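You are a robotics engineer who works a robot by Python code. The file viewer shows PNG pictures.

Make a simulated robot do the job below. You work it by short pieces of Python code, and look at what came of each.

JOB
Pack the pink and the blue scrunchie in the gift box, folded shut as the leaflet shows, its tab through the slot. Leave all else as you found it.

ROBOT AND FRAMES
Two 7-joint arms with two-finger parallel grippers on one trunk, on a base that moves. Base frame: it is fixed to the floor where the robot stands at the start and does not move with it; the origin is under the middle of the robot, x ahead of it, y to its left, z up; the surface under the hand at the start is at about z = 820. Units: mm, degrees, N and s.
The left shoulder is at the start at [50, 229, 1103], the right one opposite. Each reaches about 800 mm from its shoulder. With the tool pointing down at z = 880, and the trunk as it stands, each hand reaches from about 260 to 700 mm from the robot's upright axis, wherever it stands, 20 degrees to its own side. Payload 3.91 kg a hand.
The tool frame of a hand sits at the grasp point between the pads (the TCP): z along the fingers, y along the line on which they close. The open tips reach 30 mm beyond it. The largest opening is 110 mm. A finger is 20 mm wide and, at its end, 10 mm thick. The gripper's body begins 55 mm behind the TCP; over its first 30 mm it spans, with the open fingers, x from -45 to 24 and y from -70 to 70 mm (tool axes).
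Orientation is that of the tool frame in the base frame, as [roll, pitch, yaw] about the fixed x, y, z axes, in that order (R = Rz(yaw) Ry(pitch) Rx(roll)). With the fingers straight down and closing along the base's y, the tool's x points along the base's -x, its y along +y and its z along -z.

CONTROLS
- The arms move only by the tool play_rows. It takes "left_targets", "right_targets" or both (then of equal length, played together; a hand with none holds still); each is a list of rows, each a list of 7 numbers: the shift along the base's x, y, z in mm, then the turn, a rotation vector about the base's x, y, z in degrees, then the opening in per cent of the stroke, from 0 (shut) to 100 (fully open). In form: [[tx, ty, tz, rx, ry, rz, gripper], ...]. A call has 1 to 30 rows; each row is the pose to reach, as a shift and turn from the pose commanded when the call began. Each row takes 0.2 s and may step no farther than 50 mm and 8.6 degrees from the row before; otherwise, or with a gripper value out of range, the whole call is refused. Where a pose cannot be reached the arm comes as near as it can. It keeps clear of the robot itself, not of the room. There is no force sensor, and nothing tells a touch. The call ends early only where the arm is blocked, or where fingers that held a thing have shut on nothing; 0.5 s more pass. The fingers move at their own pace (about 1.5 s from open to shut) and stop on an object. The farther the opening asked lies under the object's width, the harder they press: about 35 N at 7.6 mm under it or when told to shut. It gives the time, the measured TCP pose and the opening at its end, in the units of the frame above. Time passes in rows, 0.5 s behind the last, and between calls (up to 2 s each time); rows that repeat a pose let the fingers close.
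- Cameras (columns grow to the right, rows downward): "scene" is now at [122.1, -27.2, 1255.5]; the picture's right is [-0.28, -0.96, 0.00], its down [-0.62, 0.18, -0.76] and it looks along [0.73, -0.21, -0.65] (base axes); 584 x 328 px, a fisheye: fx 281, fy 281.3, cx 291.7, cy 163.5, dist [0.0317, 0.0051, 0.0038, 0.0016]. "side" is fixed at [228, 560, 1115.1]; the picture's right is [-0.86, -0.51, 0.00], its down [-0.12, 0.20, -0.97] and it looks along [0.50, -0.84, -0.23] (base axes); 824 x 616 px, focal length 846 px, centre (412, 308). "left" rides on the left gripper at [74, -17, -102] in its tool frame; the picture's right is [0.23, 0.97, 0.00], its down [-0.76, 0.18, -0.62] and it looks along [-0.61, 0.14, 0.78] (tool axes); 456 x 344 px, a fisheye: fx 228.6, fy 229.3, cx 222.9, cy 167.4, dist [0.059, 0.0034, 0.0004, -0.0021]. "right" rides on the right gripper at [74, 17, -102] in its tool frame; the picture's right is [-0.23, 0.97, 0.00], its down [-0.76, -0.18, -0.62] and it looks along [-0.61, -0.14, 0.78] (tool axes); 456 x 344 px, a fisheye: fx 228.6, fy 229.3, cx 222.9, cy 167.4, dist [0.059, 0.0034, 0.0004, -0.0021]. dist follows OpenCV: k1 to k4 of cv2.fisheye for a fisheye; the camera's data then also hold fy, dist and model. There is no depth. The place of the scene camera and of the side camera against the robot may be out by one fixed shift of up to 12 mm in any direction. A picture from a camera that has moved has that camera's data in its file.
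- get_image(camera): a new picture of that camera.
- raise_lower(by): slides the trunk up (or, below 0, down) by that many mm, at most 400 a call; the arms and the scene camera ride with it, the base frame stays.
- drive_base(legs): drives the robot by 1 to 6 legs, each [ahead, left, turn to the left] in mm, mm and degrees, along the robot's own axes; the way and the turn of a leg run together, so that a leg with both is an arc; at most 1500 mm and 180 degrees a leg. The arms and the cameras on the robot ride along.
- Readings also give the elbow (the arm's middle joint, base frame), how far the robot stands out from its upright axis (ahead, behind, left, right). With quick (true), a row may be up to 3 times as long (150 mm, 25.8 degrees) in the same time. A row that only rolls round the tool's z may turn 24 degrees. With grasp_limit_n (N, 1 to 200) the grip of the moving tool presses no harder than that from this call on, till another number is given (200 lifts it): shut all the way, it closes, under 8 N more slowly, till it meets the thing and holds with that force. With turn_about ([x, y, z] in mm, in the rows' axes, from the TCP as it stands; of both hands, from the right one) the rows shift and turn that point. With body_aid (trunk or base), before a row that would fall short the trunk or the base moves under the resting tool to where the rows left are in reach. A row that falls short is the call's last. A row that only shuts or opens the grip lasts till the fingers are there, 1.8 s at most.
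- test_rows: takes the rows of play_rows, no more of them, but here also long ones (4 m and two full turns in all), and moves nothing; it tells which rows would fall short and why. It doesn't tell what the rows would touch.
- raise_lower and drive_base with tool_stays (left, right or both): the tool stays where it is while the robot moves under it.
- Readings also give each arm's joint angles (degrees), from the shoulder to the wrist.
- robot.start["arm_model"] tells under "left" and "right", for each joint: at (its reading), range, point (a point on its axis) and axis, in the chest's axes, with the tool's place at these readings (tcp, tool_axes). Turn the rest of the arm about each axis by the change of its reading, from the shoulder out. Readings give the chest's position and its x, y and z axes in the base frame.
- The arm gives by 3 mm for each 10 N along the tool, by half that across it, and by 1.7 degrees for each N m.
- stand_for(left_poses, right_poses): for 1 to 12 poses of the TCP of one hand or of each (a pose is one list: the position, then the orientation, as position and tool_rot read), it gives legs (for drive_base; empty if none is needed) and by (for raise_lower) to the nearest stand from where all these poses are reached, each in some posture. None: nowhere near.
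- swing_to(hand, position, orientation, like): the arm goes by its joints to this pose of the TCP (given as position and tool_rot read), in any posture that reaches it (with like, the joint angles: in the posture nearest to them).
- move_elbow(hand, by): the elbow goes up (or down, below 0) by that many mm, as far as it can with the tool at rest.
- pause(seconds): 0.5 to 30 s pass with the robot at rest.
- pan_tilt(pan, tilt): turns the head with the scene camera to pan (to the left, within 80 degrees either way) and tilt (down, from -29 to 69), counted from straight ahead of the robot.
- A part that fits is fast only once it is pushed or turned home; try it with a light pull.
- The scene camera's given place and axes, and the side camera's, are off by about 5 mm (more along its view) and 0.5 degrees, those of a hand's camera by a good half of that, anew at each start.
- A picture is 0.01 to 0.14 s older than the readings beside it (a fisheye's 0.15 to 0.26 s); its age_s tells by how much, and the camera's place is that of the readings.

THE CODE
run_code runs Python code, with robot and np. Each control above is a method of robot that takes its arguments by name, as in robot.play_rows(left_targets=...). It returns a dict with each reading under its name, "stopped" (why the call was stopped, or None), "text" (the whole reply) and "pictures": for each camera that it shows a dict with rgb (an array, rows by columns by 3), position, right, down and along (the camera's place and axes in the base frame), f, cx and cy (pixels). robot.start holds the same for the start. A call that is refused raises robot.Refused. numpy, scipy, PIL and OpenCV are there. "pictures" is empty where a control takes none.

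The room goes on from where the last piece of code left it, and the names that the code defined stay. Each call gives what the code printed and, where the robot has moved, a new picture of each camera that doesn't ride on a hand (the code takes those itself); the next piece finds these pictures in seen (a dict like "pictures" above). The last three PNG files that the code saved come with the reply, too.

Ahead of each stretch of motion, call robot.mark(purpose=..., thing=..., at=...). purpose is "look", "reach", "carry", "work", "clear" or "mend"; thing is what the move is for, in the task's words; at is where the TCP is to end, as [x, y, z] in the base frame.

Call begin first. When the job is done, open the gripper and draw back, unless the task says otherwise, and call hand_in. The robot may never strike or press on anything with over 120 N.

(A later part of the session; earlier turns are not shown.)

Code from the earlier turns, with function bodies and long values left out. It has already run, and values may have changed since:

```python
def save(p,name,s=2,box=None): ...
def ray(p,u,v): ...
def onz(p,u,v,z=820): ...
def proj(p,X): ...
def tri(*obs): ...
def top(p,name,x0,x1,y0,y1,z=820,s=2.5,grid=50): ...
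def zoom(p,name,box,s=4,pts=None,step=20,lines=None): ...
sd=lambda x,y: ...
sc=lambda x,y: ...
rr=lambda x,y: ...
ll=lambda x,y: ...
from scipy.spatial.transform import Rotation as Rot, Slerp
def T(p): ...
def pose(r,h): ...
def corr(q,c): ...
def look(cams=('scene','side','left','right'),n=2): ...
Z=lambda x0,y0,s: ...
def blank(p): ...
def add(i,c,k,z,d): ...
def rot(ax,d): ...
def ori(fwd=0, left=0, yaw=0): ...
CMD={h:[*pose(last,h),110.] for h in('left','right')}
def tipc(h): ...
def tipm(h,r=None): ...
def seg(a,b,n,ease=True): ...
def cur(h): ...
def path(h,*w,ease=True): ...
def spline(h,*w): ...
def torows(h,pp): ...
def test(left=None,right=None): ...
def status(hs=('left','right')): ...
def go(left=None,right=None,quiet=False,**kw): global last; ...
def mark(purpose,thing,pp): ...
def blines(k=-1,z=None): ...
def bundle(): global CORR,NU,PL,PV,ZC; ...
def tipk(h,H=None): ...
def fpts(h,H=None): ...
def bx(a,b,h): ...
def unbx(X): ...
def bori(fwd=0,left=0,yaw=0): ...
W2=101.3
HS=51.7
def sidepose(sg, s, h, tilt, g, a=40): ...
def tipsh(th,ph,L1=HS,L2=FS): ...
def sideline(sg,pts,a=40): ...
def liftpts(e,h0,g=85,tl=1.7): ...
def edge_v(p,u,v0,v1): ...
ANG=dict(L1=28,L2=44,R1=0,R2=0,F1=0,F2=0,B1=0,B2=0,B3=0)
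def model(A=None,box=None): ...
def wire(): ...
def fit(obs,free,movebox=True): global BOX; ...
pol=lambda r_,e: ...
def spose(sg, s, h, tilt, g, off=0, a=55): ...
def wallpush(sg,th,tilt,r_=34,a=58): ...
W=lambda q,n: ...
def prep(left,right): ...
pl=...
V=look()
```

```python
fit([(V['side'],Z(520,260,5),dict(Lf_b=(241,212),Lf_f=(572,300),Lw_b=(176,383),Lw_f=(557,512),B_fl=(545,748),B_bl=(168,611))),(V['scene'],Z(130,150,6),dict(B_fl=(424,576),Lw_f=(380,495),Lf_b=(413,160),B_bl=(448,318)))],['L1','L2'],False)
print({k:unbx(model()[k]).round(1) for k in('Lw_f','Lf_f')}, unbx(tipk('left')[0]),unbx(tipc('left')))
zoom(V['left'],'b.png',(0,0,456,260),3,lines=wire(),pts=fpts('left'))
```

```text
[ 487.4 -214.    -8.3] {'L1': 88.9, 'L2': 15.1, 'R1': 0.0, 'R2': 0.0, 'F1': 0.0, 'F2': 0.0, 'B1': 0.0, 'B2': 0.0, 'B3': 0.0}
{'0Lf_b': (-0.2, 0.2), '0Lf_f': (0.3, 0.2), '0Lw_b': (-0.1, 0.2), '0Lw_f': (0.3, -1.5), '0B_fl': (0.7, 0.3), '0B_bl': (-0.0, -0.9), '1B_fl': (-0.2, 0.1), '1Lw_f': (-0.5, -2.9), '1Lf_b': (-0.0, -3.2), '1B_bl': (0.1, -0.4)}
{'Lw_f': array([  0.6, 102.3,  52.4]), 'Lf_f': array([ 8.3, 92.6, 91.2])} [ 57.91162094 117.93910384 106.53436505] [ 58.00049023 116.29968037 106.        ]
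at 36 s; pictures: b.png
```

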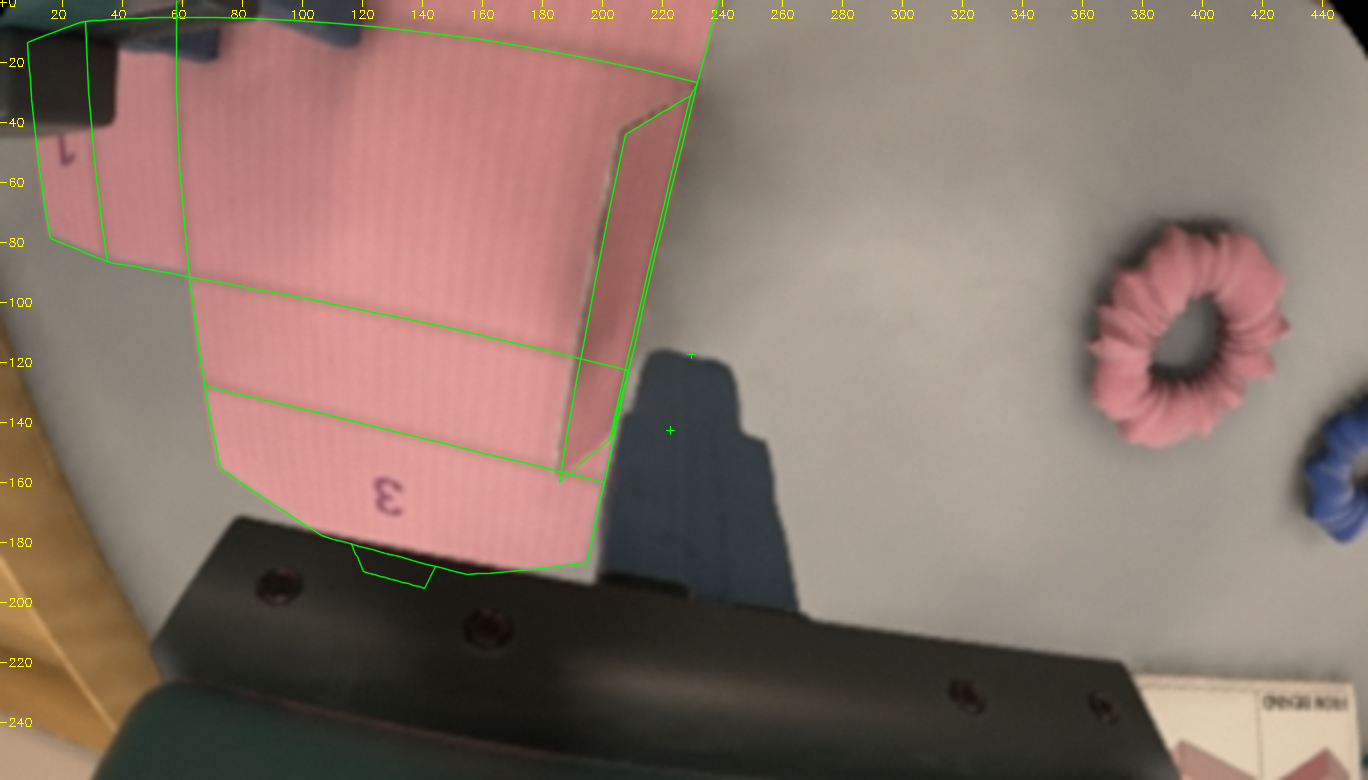

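```python
CMD['left'][0]=CMD['left'][0]+np.array([-0.4,1.1,-0.3])
def flappt(th,ph,d):
    s_,h_=tipsh(th,ph,HS,d);ps=np.radians(th+ph);return np.array([s_+.7*np.sin(ps),h_+.7-.7*np.cos(ps)])
def flapfold(sg,g=29,a=58,first=[(84,15),(100,20),(111,28)]):
    o=[]
    for th,ph in first+[(114,40),(112,54),(107,70)]:
        o.append(spose(sg,*flappt(th,ph,33),0,g,-g/2-8,a))
    o.append(spose(sg,*flappt(99,90,25),0,g,-g/2,a))
    o+=[spose(sg,0.5,41,0,g,g/2,a),spose(sg,1,34,0,g-2,(g-2)/2,a)]
    return o
ff=flapfold(1)
pl=path('left',W(ff[0],4))+ff[1:]
print([unbx(q[0]).round(0)[1:] for q in pl])
mark('work','gift box left flap',pl);go(left=pl)
V=look()
zoom(V['side'],'b.png',(520,260,750,440),5)
zoom(V['left'],'a.png',(0,0,456,260),3)
```

```text
[array([119., 101.]), array([121.,  95.]), array([123.,  89.]), array([125.,  85.]), array([99., 81.]), array([81., 71.]), array([73., 63.]), array([73., 57.]), array([76., 53.]), array([83., 49.]), array([87., 41.]), array([89., 34.])]
left tip [ 557.1 -134.6  851.8] tcp err [-0.7  0.  -2.6] rot err [-0.  -0.3 -0.2] w 26.1 [89.7, 16.7, -95.2, 84.0, -89.9, 84.5, -121.6]
at 39 s; pictures: scene, side, b.png, a.png
```

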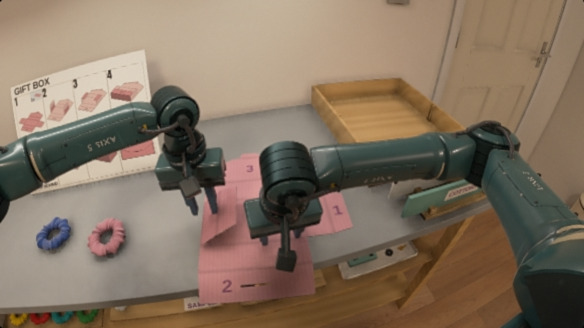

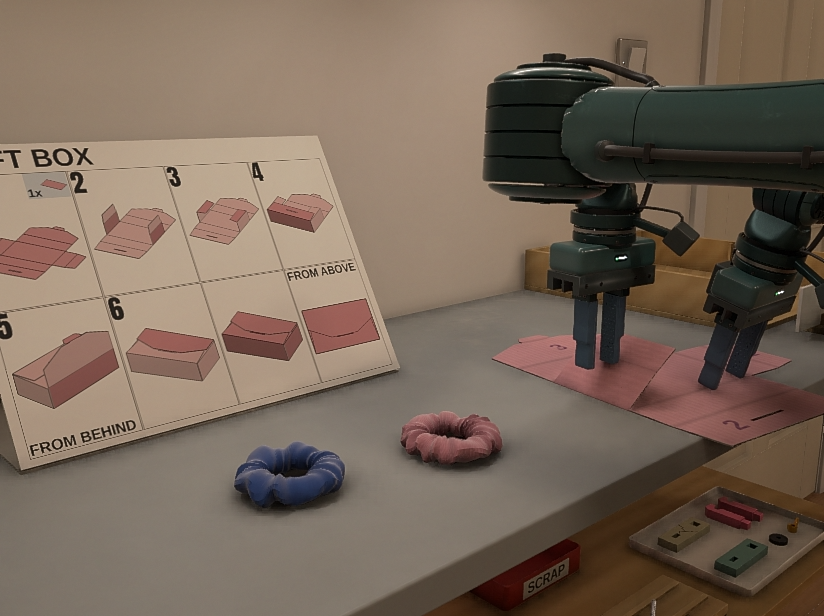

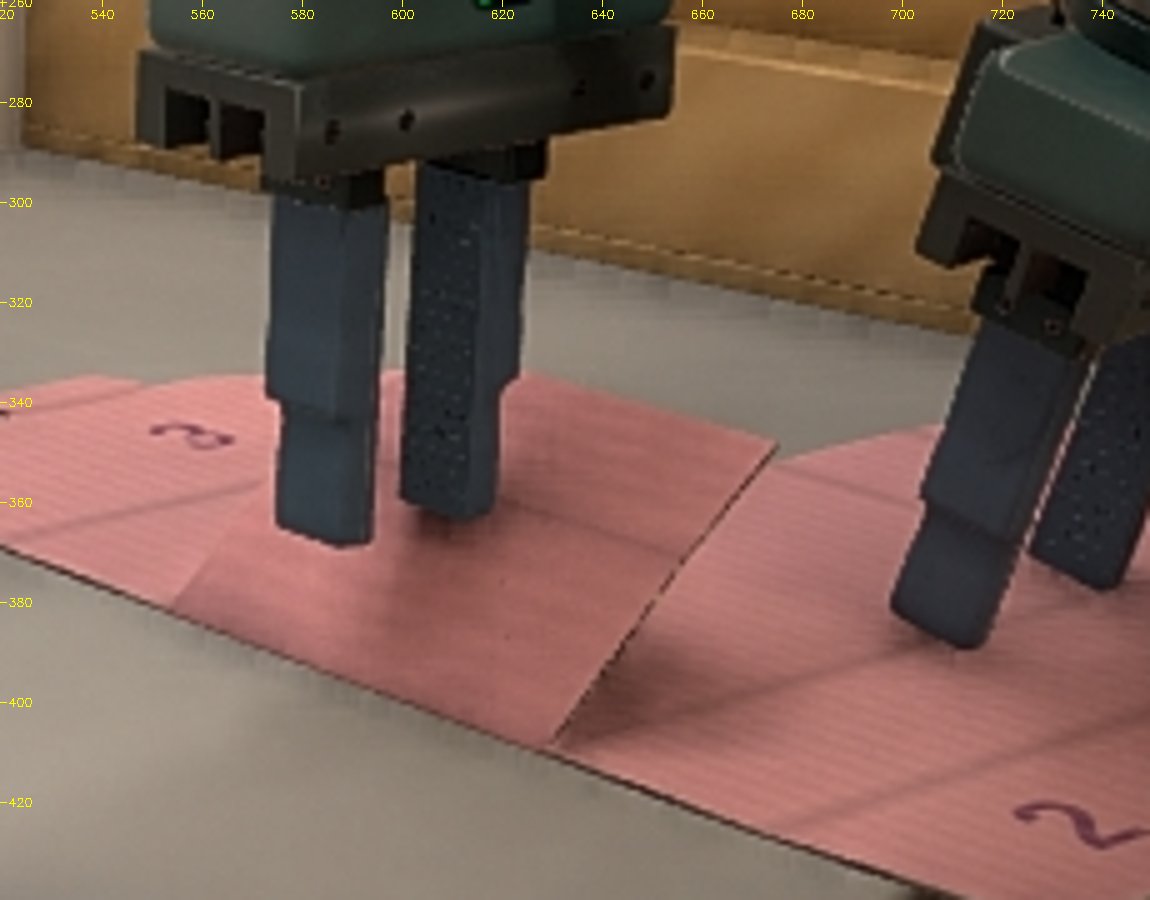

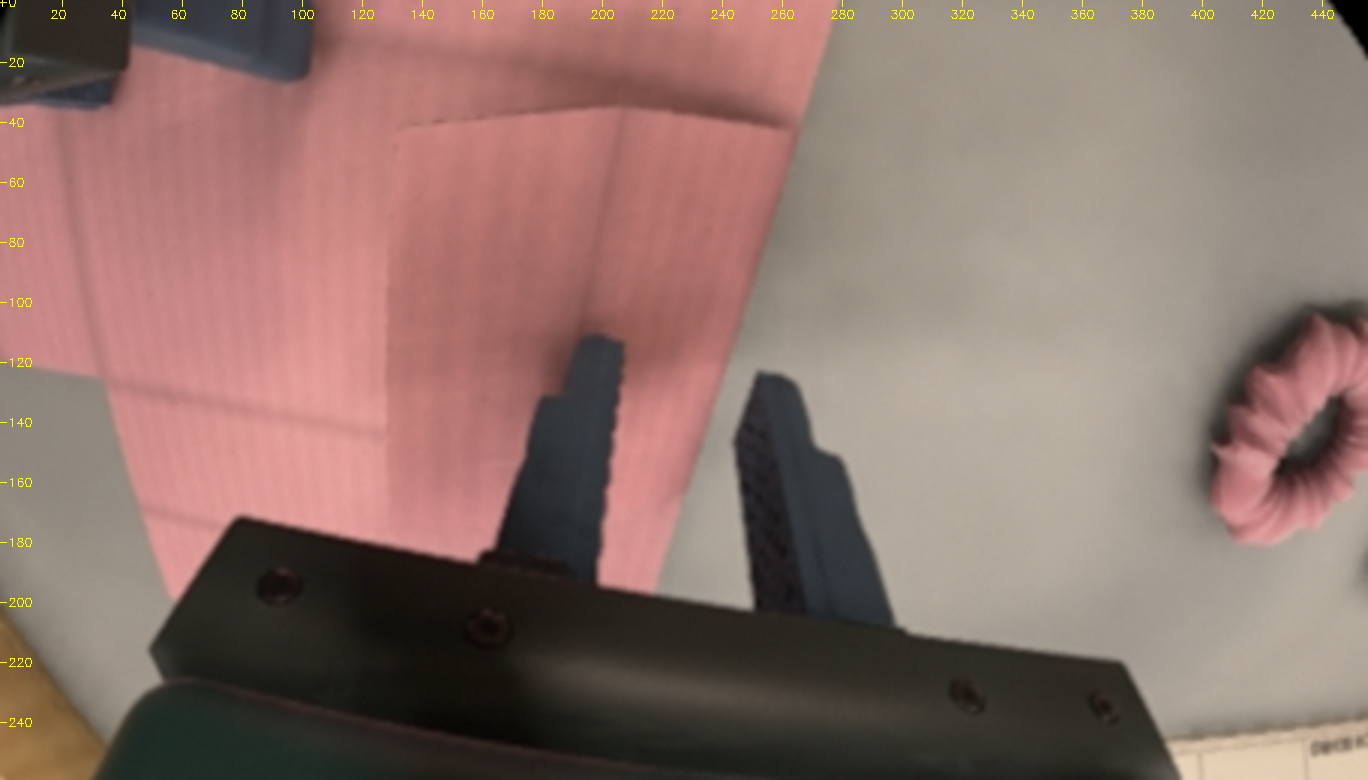

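```python
fit([(V['side'],Z(520,260,5),dict(Lf_f=(778,442),Lw_f=(682,560),B_fl=(548,748))),(V['left'],Z(0,0,3),dict(Lf_f=(401,127),Lw_f=(624,106)))],['L1','L2'],False)
op=lambda sg,s_,h_,t,g,a=86:spose(sg,s_,h_,t,g,g/2,a)
pl=spline('left',W(op(1,-8,26,14,44,68),3),W(op(1,-17,14,17,74,84),4),W(op(1,-20,9.5,6,78),3),W(op(1,-20,8.8,0,76),2))
mark('mend','gift box left flap',pl);go(left=pl)
V=look()
zoom(V['side'],'b.png',(520,260,750,440),5)
zoom(V['left'],'a.png',(0,0,456,260),3)
zoom(V['right'],'c.png',(228,0,456,260),4)
```

```text
[ 487.4 -214.    -8.3] {'L1': 133.2, 'L2': 29.3, 'R1': 0.0, 'R2': 0.0, 'F1': 0.0, 'F2': 0.0, 'B1': 0.0, 'B2': 0.0, 'B3': 0.0}
{'0Lf_f': (-1.1, 0.9), '0Lw_f': (-1.2, -3.8), '0B_fl': (0.1, 0.3), '1Lf_f': (-4.6, 1.4), '1Lw_f': (-0.7, 2.3)}
left tip [ 579.2 -184.7  830.2] tcp err [ 0.2 -1.1  1. ] rot err [ 0.1 -0.3 -0.2] w 77.7 [87.2, 5.7, -96.0, 69.5, -90.7, 82.9, -124.9]
at 42 s; pictures: scene, side, b.png, a.png, c.png
```

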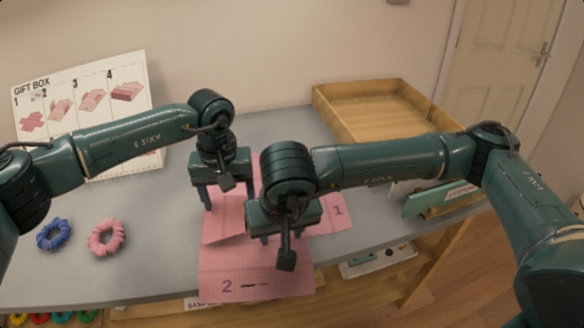

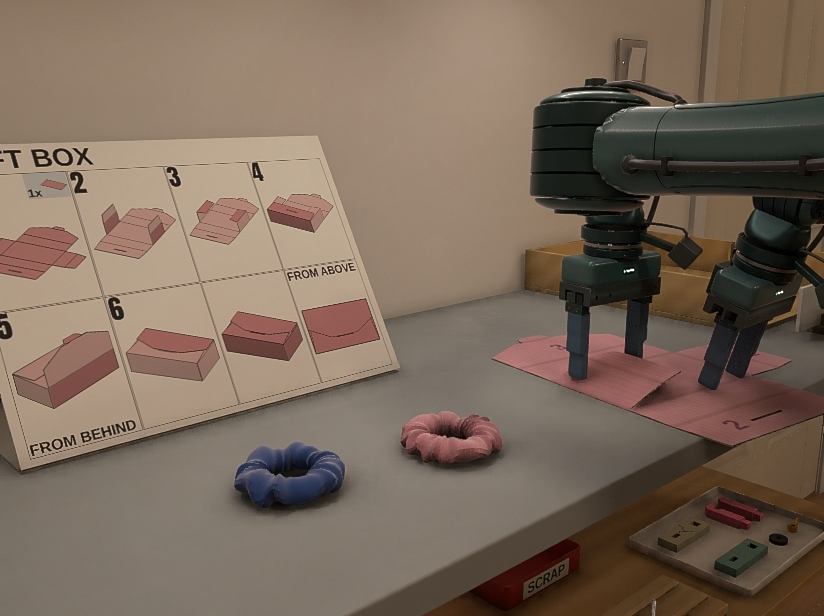

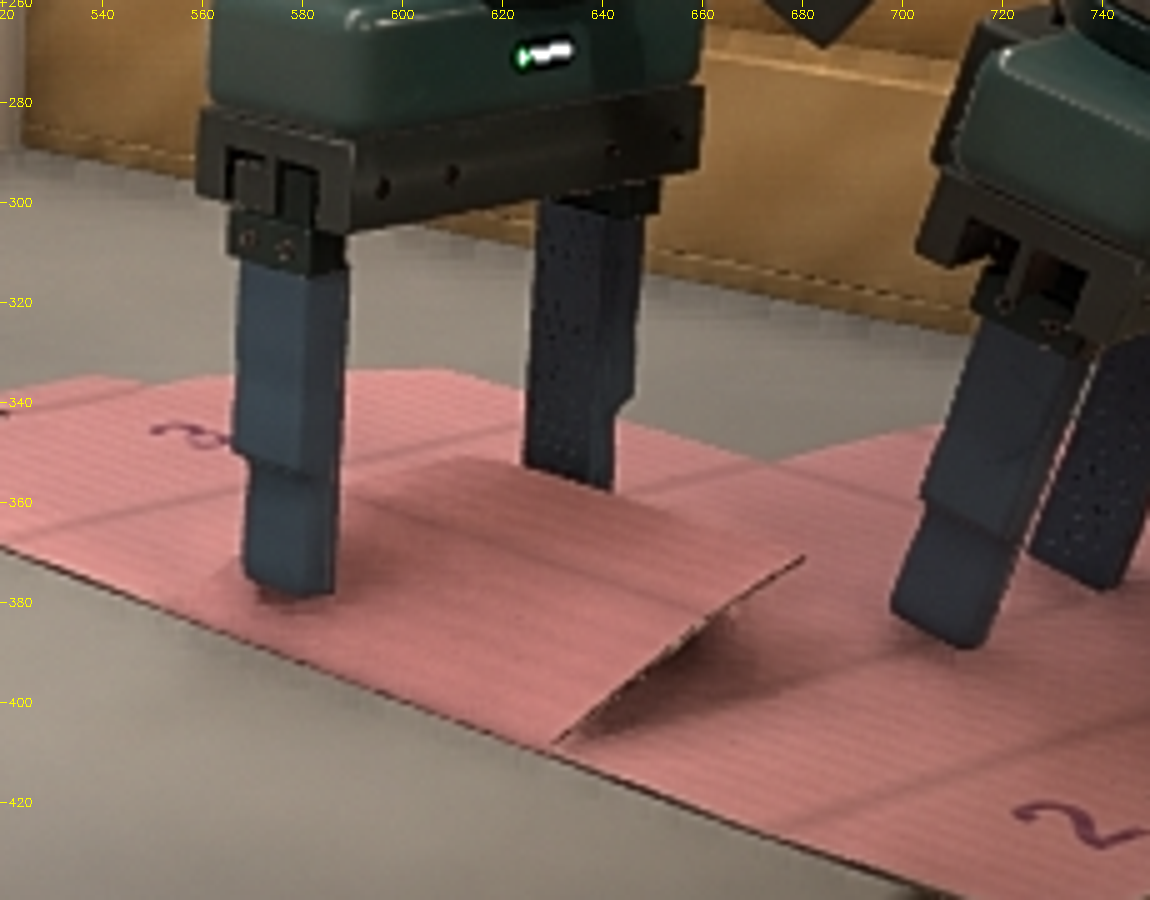

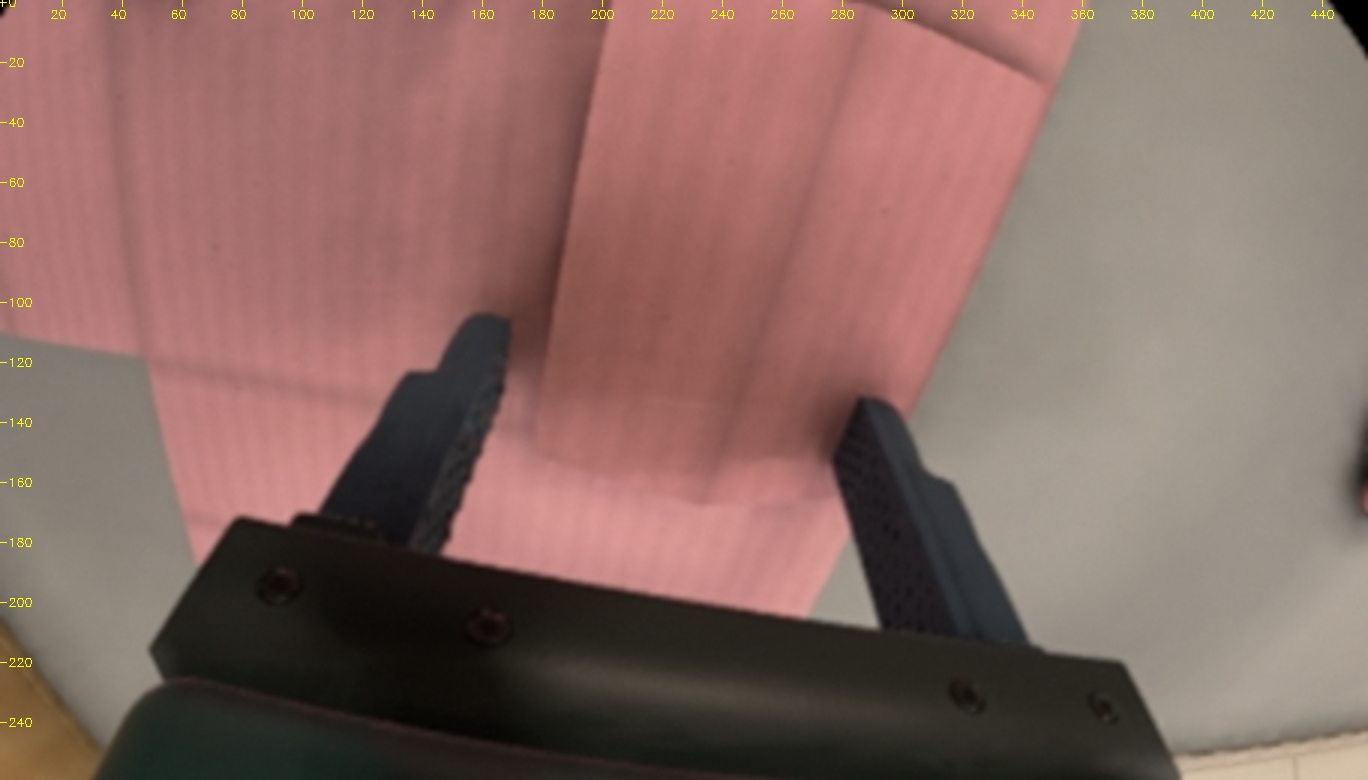

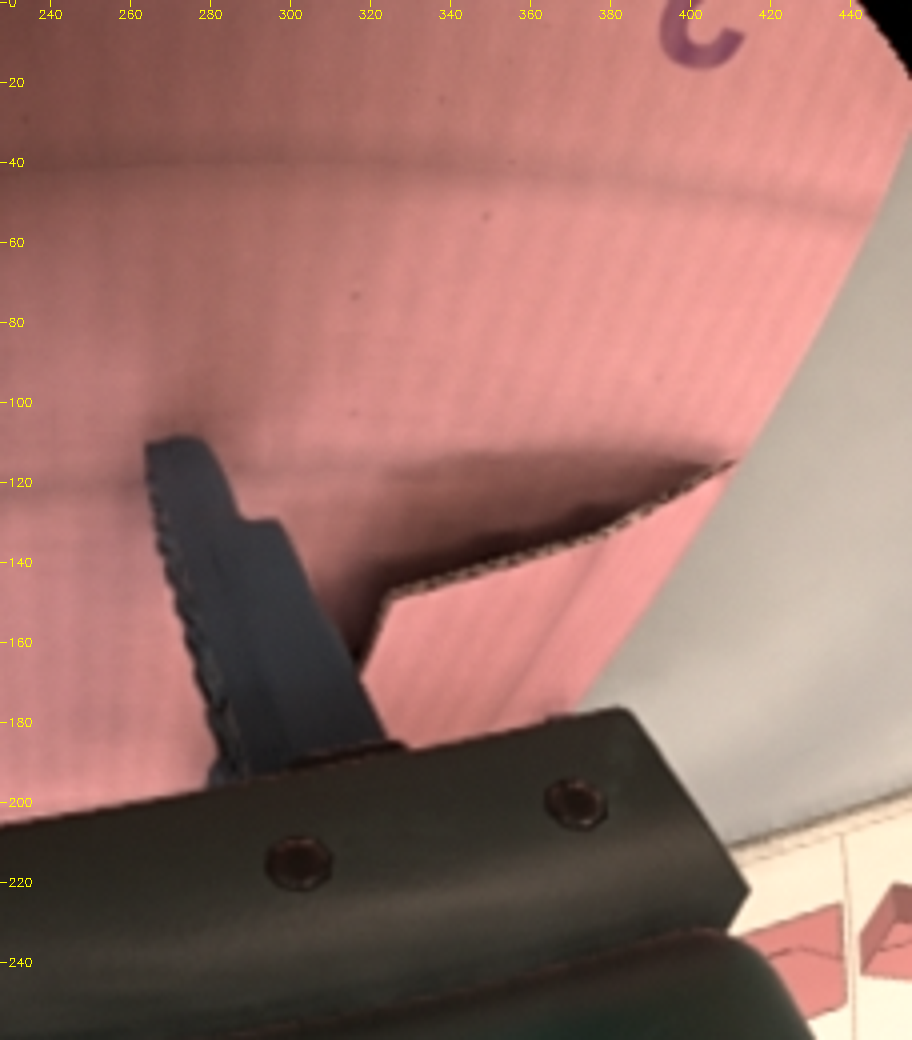

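```python
ANG.update(L1=160,L2=15)
fit([(V['side'],Z(520,260,5),dict(Lf_f=(805,556),Lw_f=(708,616),B_fl=(548,748))),(V['right'],Z(228,0,4),dict(Lf_f=(388,597),Lw_f=(610,528))),(V['left'],Z(0,0,3),dict(Lf_b=(536,457),Lw_b=(703,503)))],['L1','L2'],False)
print({k:unbx(model()[k]).round(1) for k in('Lw_f','Lf_f')}, [unbx(p).round(1) for p in fpts('left')],unbx(tipc('left')))
```

```text
[ 487.4 -214.    -8.3] {'L1': 158.3, 'L2': 17.8, 'R1': 0.0, 'R2': 0.0, 'F1': 0.0, 'F2': 0.0, 'B1': 0.0, 'B2': 0.0, 'B3': 0.0}
{'0Lf_f': (0.5, 1.0), '0Lw_f': (0.6, 0.0), '0B_fl': (0.1, 0.3), '1Lf_f': (0.9, -0.0), '1Lw_f': (-2.3, 2.7), '2Lf_b': (-2.4, 0.2), '2Lw_b': (-2.3, 1.8)}
{'Lw_f': array([ 0.6, 53.3, 19.8]), 'Lf_f': array([ 8.3, 13.4, 22.5])} [array([96. ,  4.9, 10.3]), array([96.3, 82.6, 10.4]), array([76. ,  5. , 10.2]), array([76.3, 82.7, 10.3])] [86.00250063 43.29514277  8.8       ]
at 42 s; pictures: none, as the robot has not moved
```

```python
ip=lambda sg,s_,h_,g,a=86:spose(sg,s_,h_,0,g,-g/2,a)
pl=[op(1,-19.2,8.8,0,72),op(1,-19.2,8.8,0,68),op(1,-19,9,0,68)]
pl+=[ip(1,*p) for p in[(-85,12.5,68),(-80,16.5,68),(-72,17.5,68),(-62,16,63),(-52,13.5,54),(-42,10.5,44),(-33,8,35),(-25,6.5,27)]]
mark('work','gift box left flap',pl);go(left=pl)
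V=look()
zoom(V['side'],'b.png',(520,260,750,440),5)
zoom(V['left'],'a.png',(0,0,456,260),3)
zoom(V['right'],'c.png',(228,0,456,260),4)
```

```text
left tip [ 585.2 -137.   826.7] tcp err [-0.4  0.5 -0.2] rot err [ 0.2 -0.2 -0.2] w 27.0 [87.1, 12.8, -96.4, 74.3, -91.1, 82.5, -127.2]
at 45 s; pictures: scene, side, b.png, a.png, c.png
```

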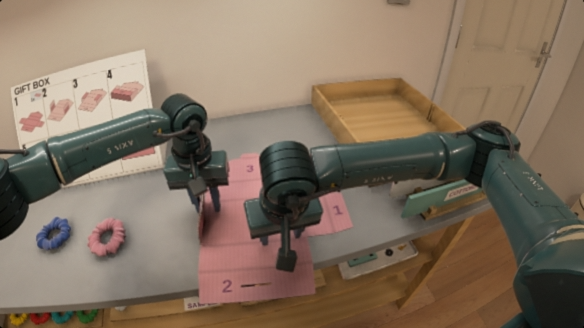

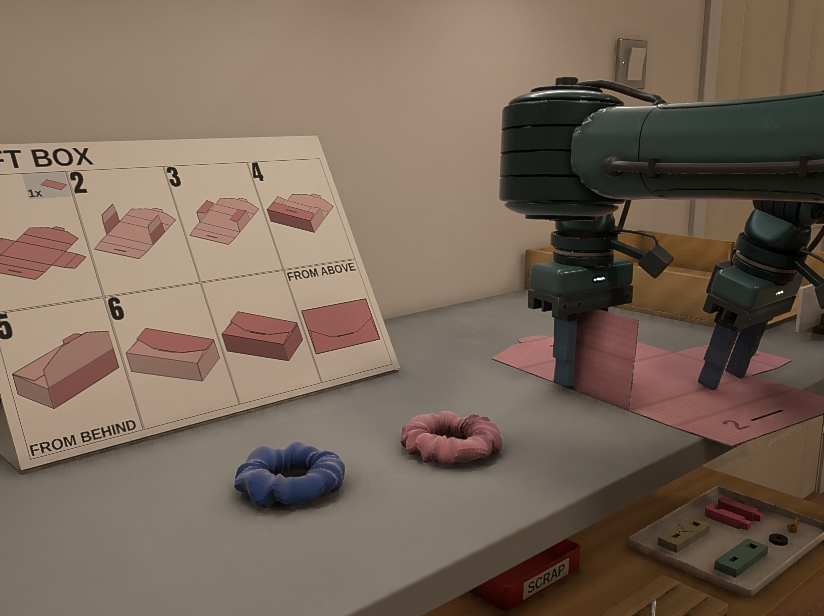

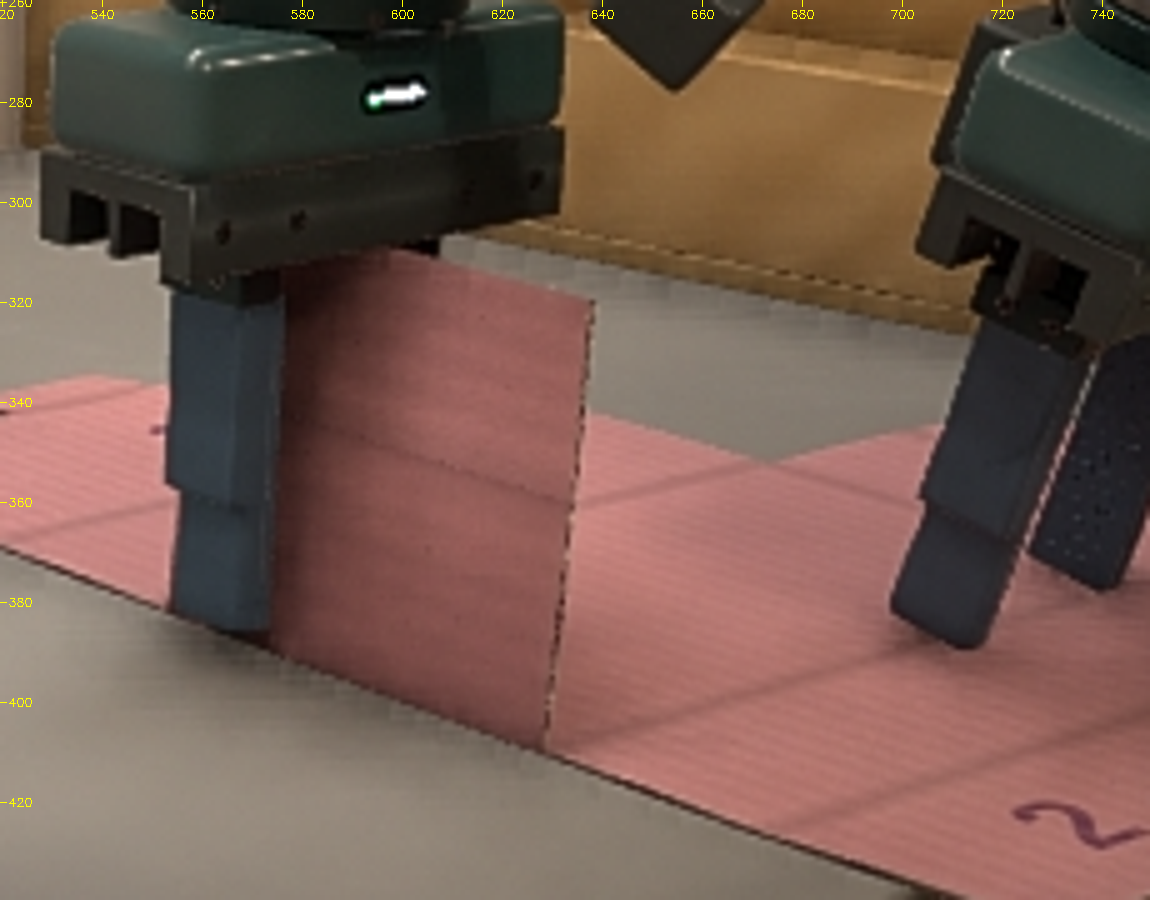

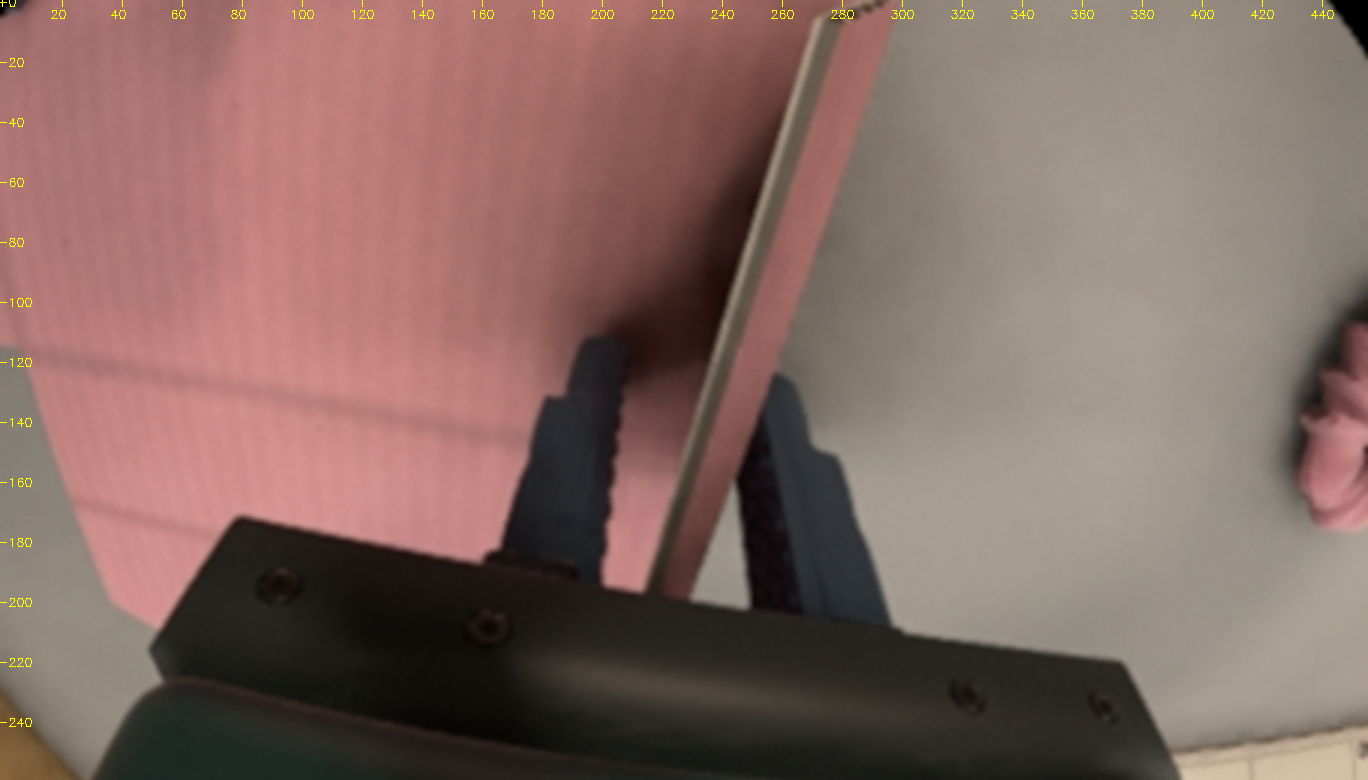

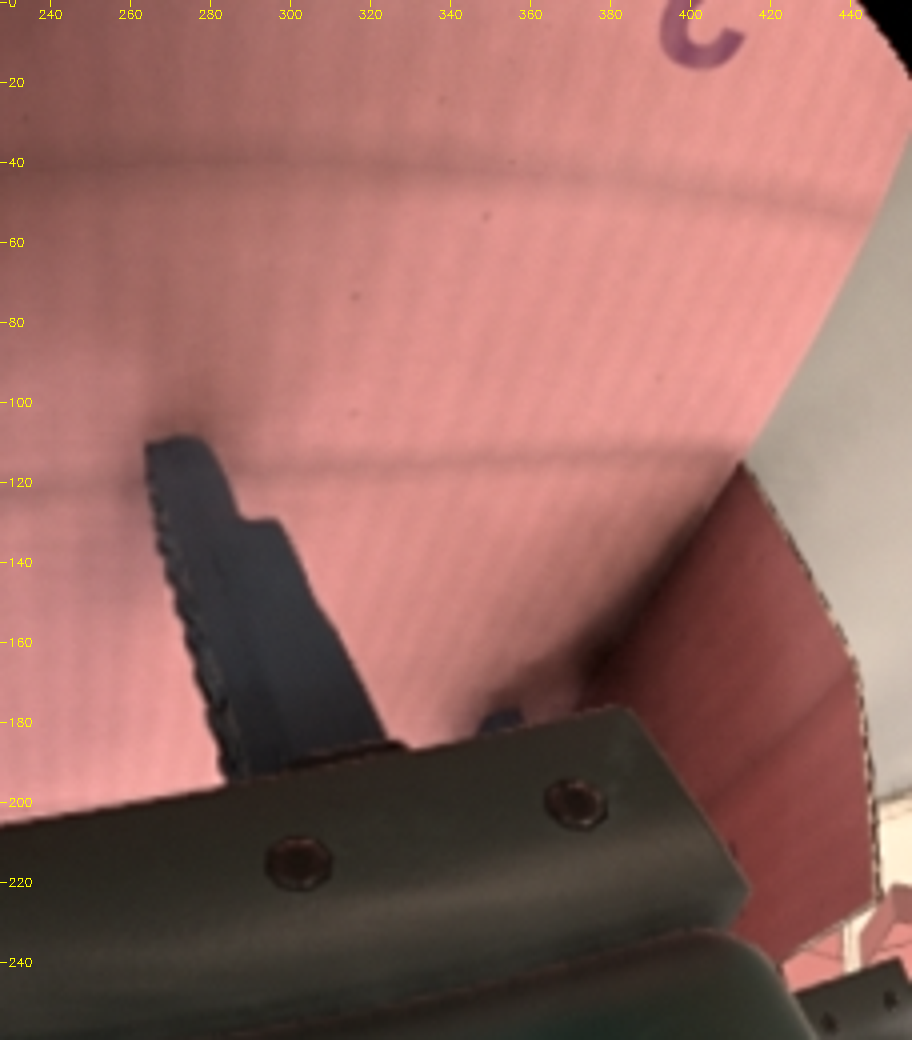

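```python
fit([(V['side'],Z(520,260,5),dict(Lf_f=(593,300),Lw_f=(574,503),B_fl=(546,748))),(V['right'],Z(228,0,4),dict(Lf_f=(878,902),Lw_f=(853,665)))],['L1','L2'],False)
def epose(sg,s_,h_,t,a=86,yaw=-20):
    return (bx(a,sg*(W2+s_),h_),bori(0,sg*t,sg*yaw),0)
s0,h0=tipsh(ANG['L1'],ANG['L2']);print(s0,h0)
pl=spline('left',W(spose(1,-11.5,60,0,27,0,86),3),W(spose(1,s0,98,0,24,0,86),2),W(epose(1,s0-1.5,h0+9,7),3),W(epose(1,s0-0.7,h0+5,9),2))
mark('mend','gift box left flap',pl);go(left=pl)
V=look()
zoom(V['side'],'b.png',(520,240,750,440),5,lines=wire())
zoom(V['left'],'a.png',(0,0,456,260),3,pts=fpts('left'))
print(unbx(tipk('left')[0]),unbx(tipc('left')))
```

```text
[ 487.4 -214.    -8.3] {'L1': 97.5, 'L2': 11.7, 'R1': 0.0, 'R2': 0.0, 'F1': 0.0, 'F2': 0.0, 'B1': 0.0, 'B2': 0.0, 'B3': 0.0}
{'0Lf_f': (3.6, 0.1), '0Lw_f': (2.1, -0.6), '0B_fl': (0.5, 0.3), '1Lf_f': (0.8, -0.6), '1Lw_f': (0.7, 0.3)}
-19.902870007319997 89.03275414252525
left tip [ 584.2 -146.8  914.9] tcp err [-0.1 -0.1  0.4] rot err [-0.1 -0.  -0.3] w 0.1 [96.4, 6.6, -94.5, 70.6, -87.9, 95.8, -145.6]
[87.39875213 81.1720614  95.03226669] [86.         80.69712999 94.03275414]
at 47 s; pictures: scene, side, b.png, a.png
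```

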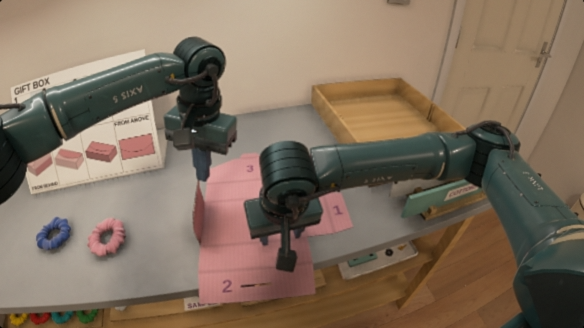

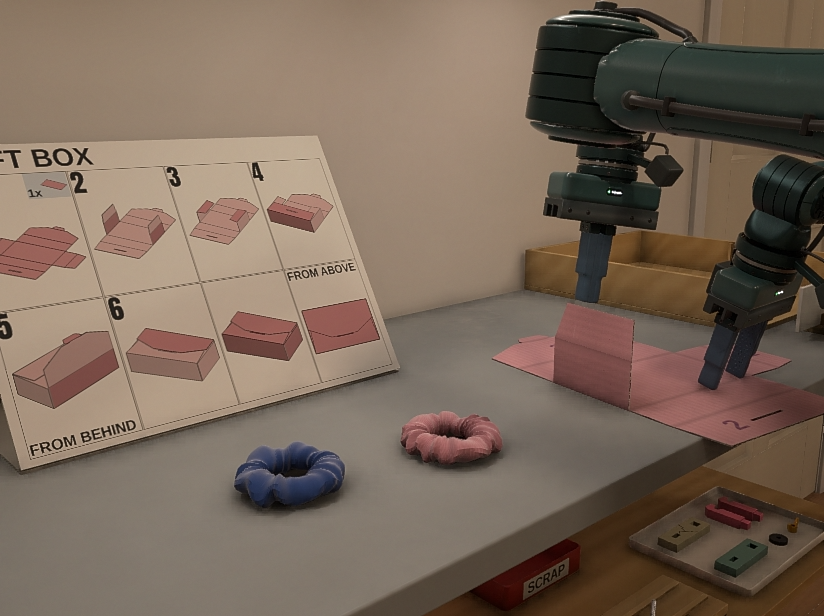

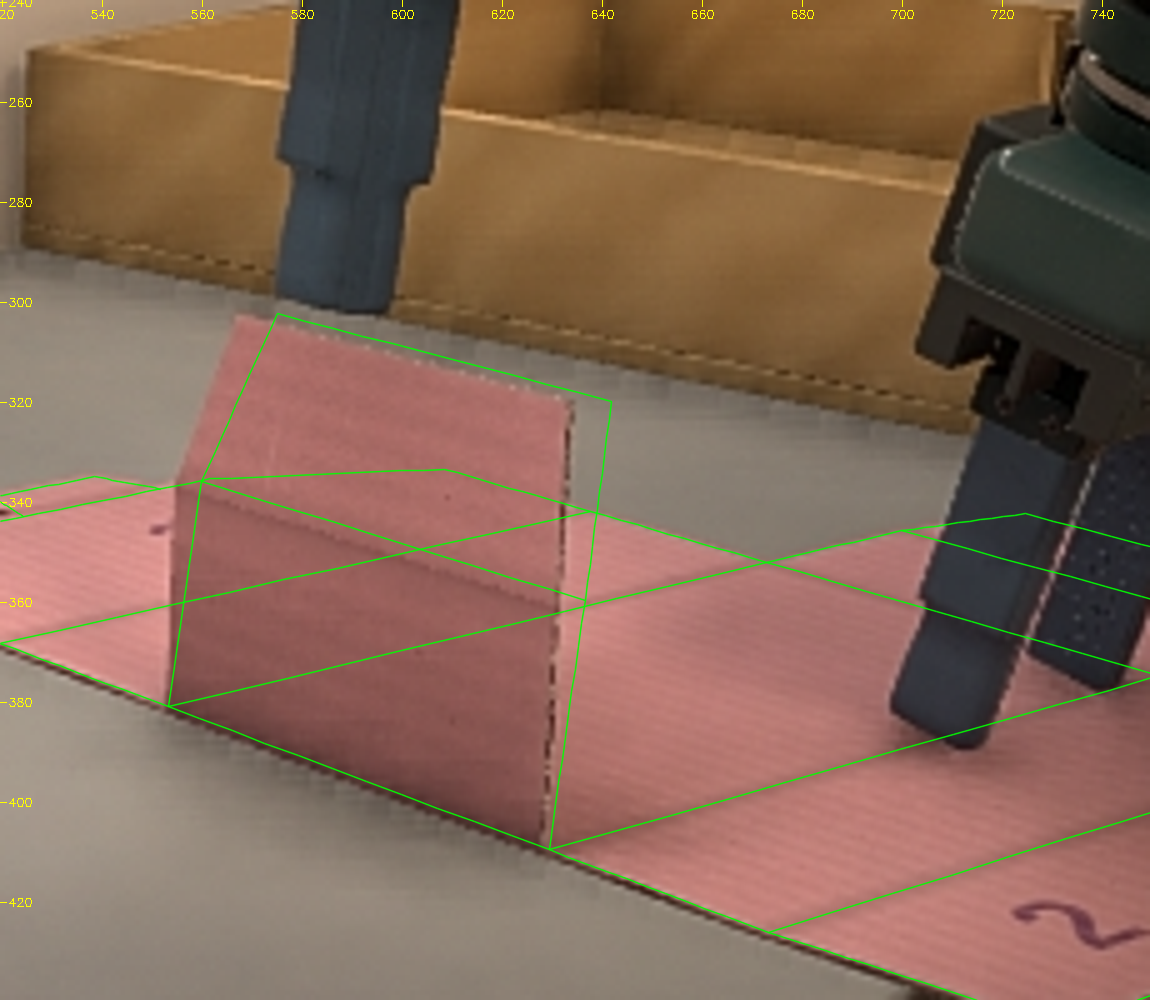

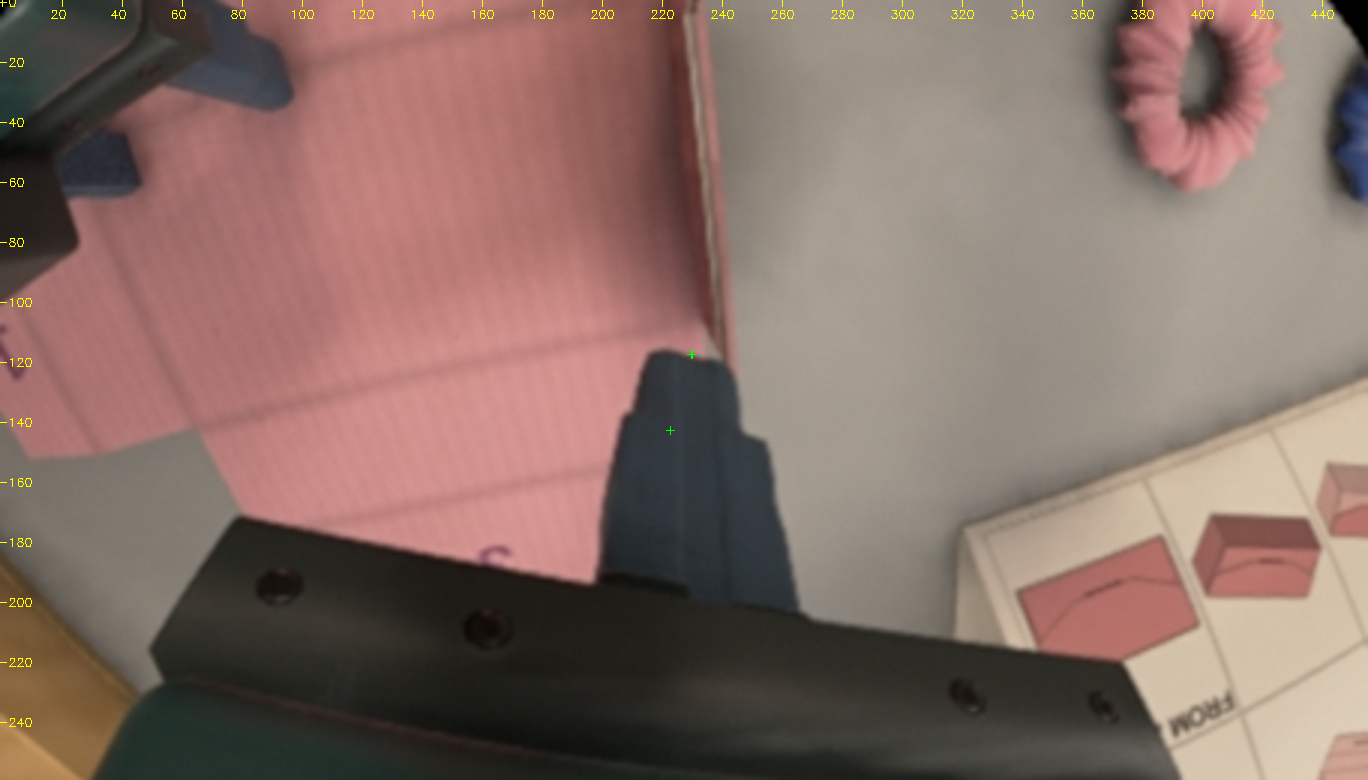

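```python
ANG.update(L1=88.9,L2=15.1)
def endpress(sg,lst,a=86,yaw=-20,ds=0):
    o=[]
    for th,ph,t in lst:
        s_,h_=tipsh(th,ph);o.append(epose(sg,s_+ds,h_+0.7,t,a,yaw))
    return o
pl=[epose(1,-15,95,8),epose(1,-10,94,7)]+endpress(1,[(89,14,7),(85,28,9),(82,42,12),(78,58,16),(74,74,19),(70,90,22),(66,105,24)],ds=-0.7)
mark('work','gift box left flap',pl);go(left=pl)
V=look()
zoom(V['side'],'b.png',(520,240,750,440),5)
zoom(V['left'],'a.png',(0,0,456,260),3)
zoom(V['right'],'c.png',(228,0,456,260),4)
```

```text
left tip [ 583.6 -145.4  874.5] tcp err [-0.8 -0.   0. ] rot err [-0.3 -0.1 -0. ] w 0.1 [94.3, -3.2, -102.9, 63.3, -93.4, 100.2, -143.6]
at 49 s; pictures: scene, side, b.png, a.png, c.png
```

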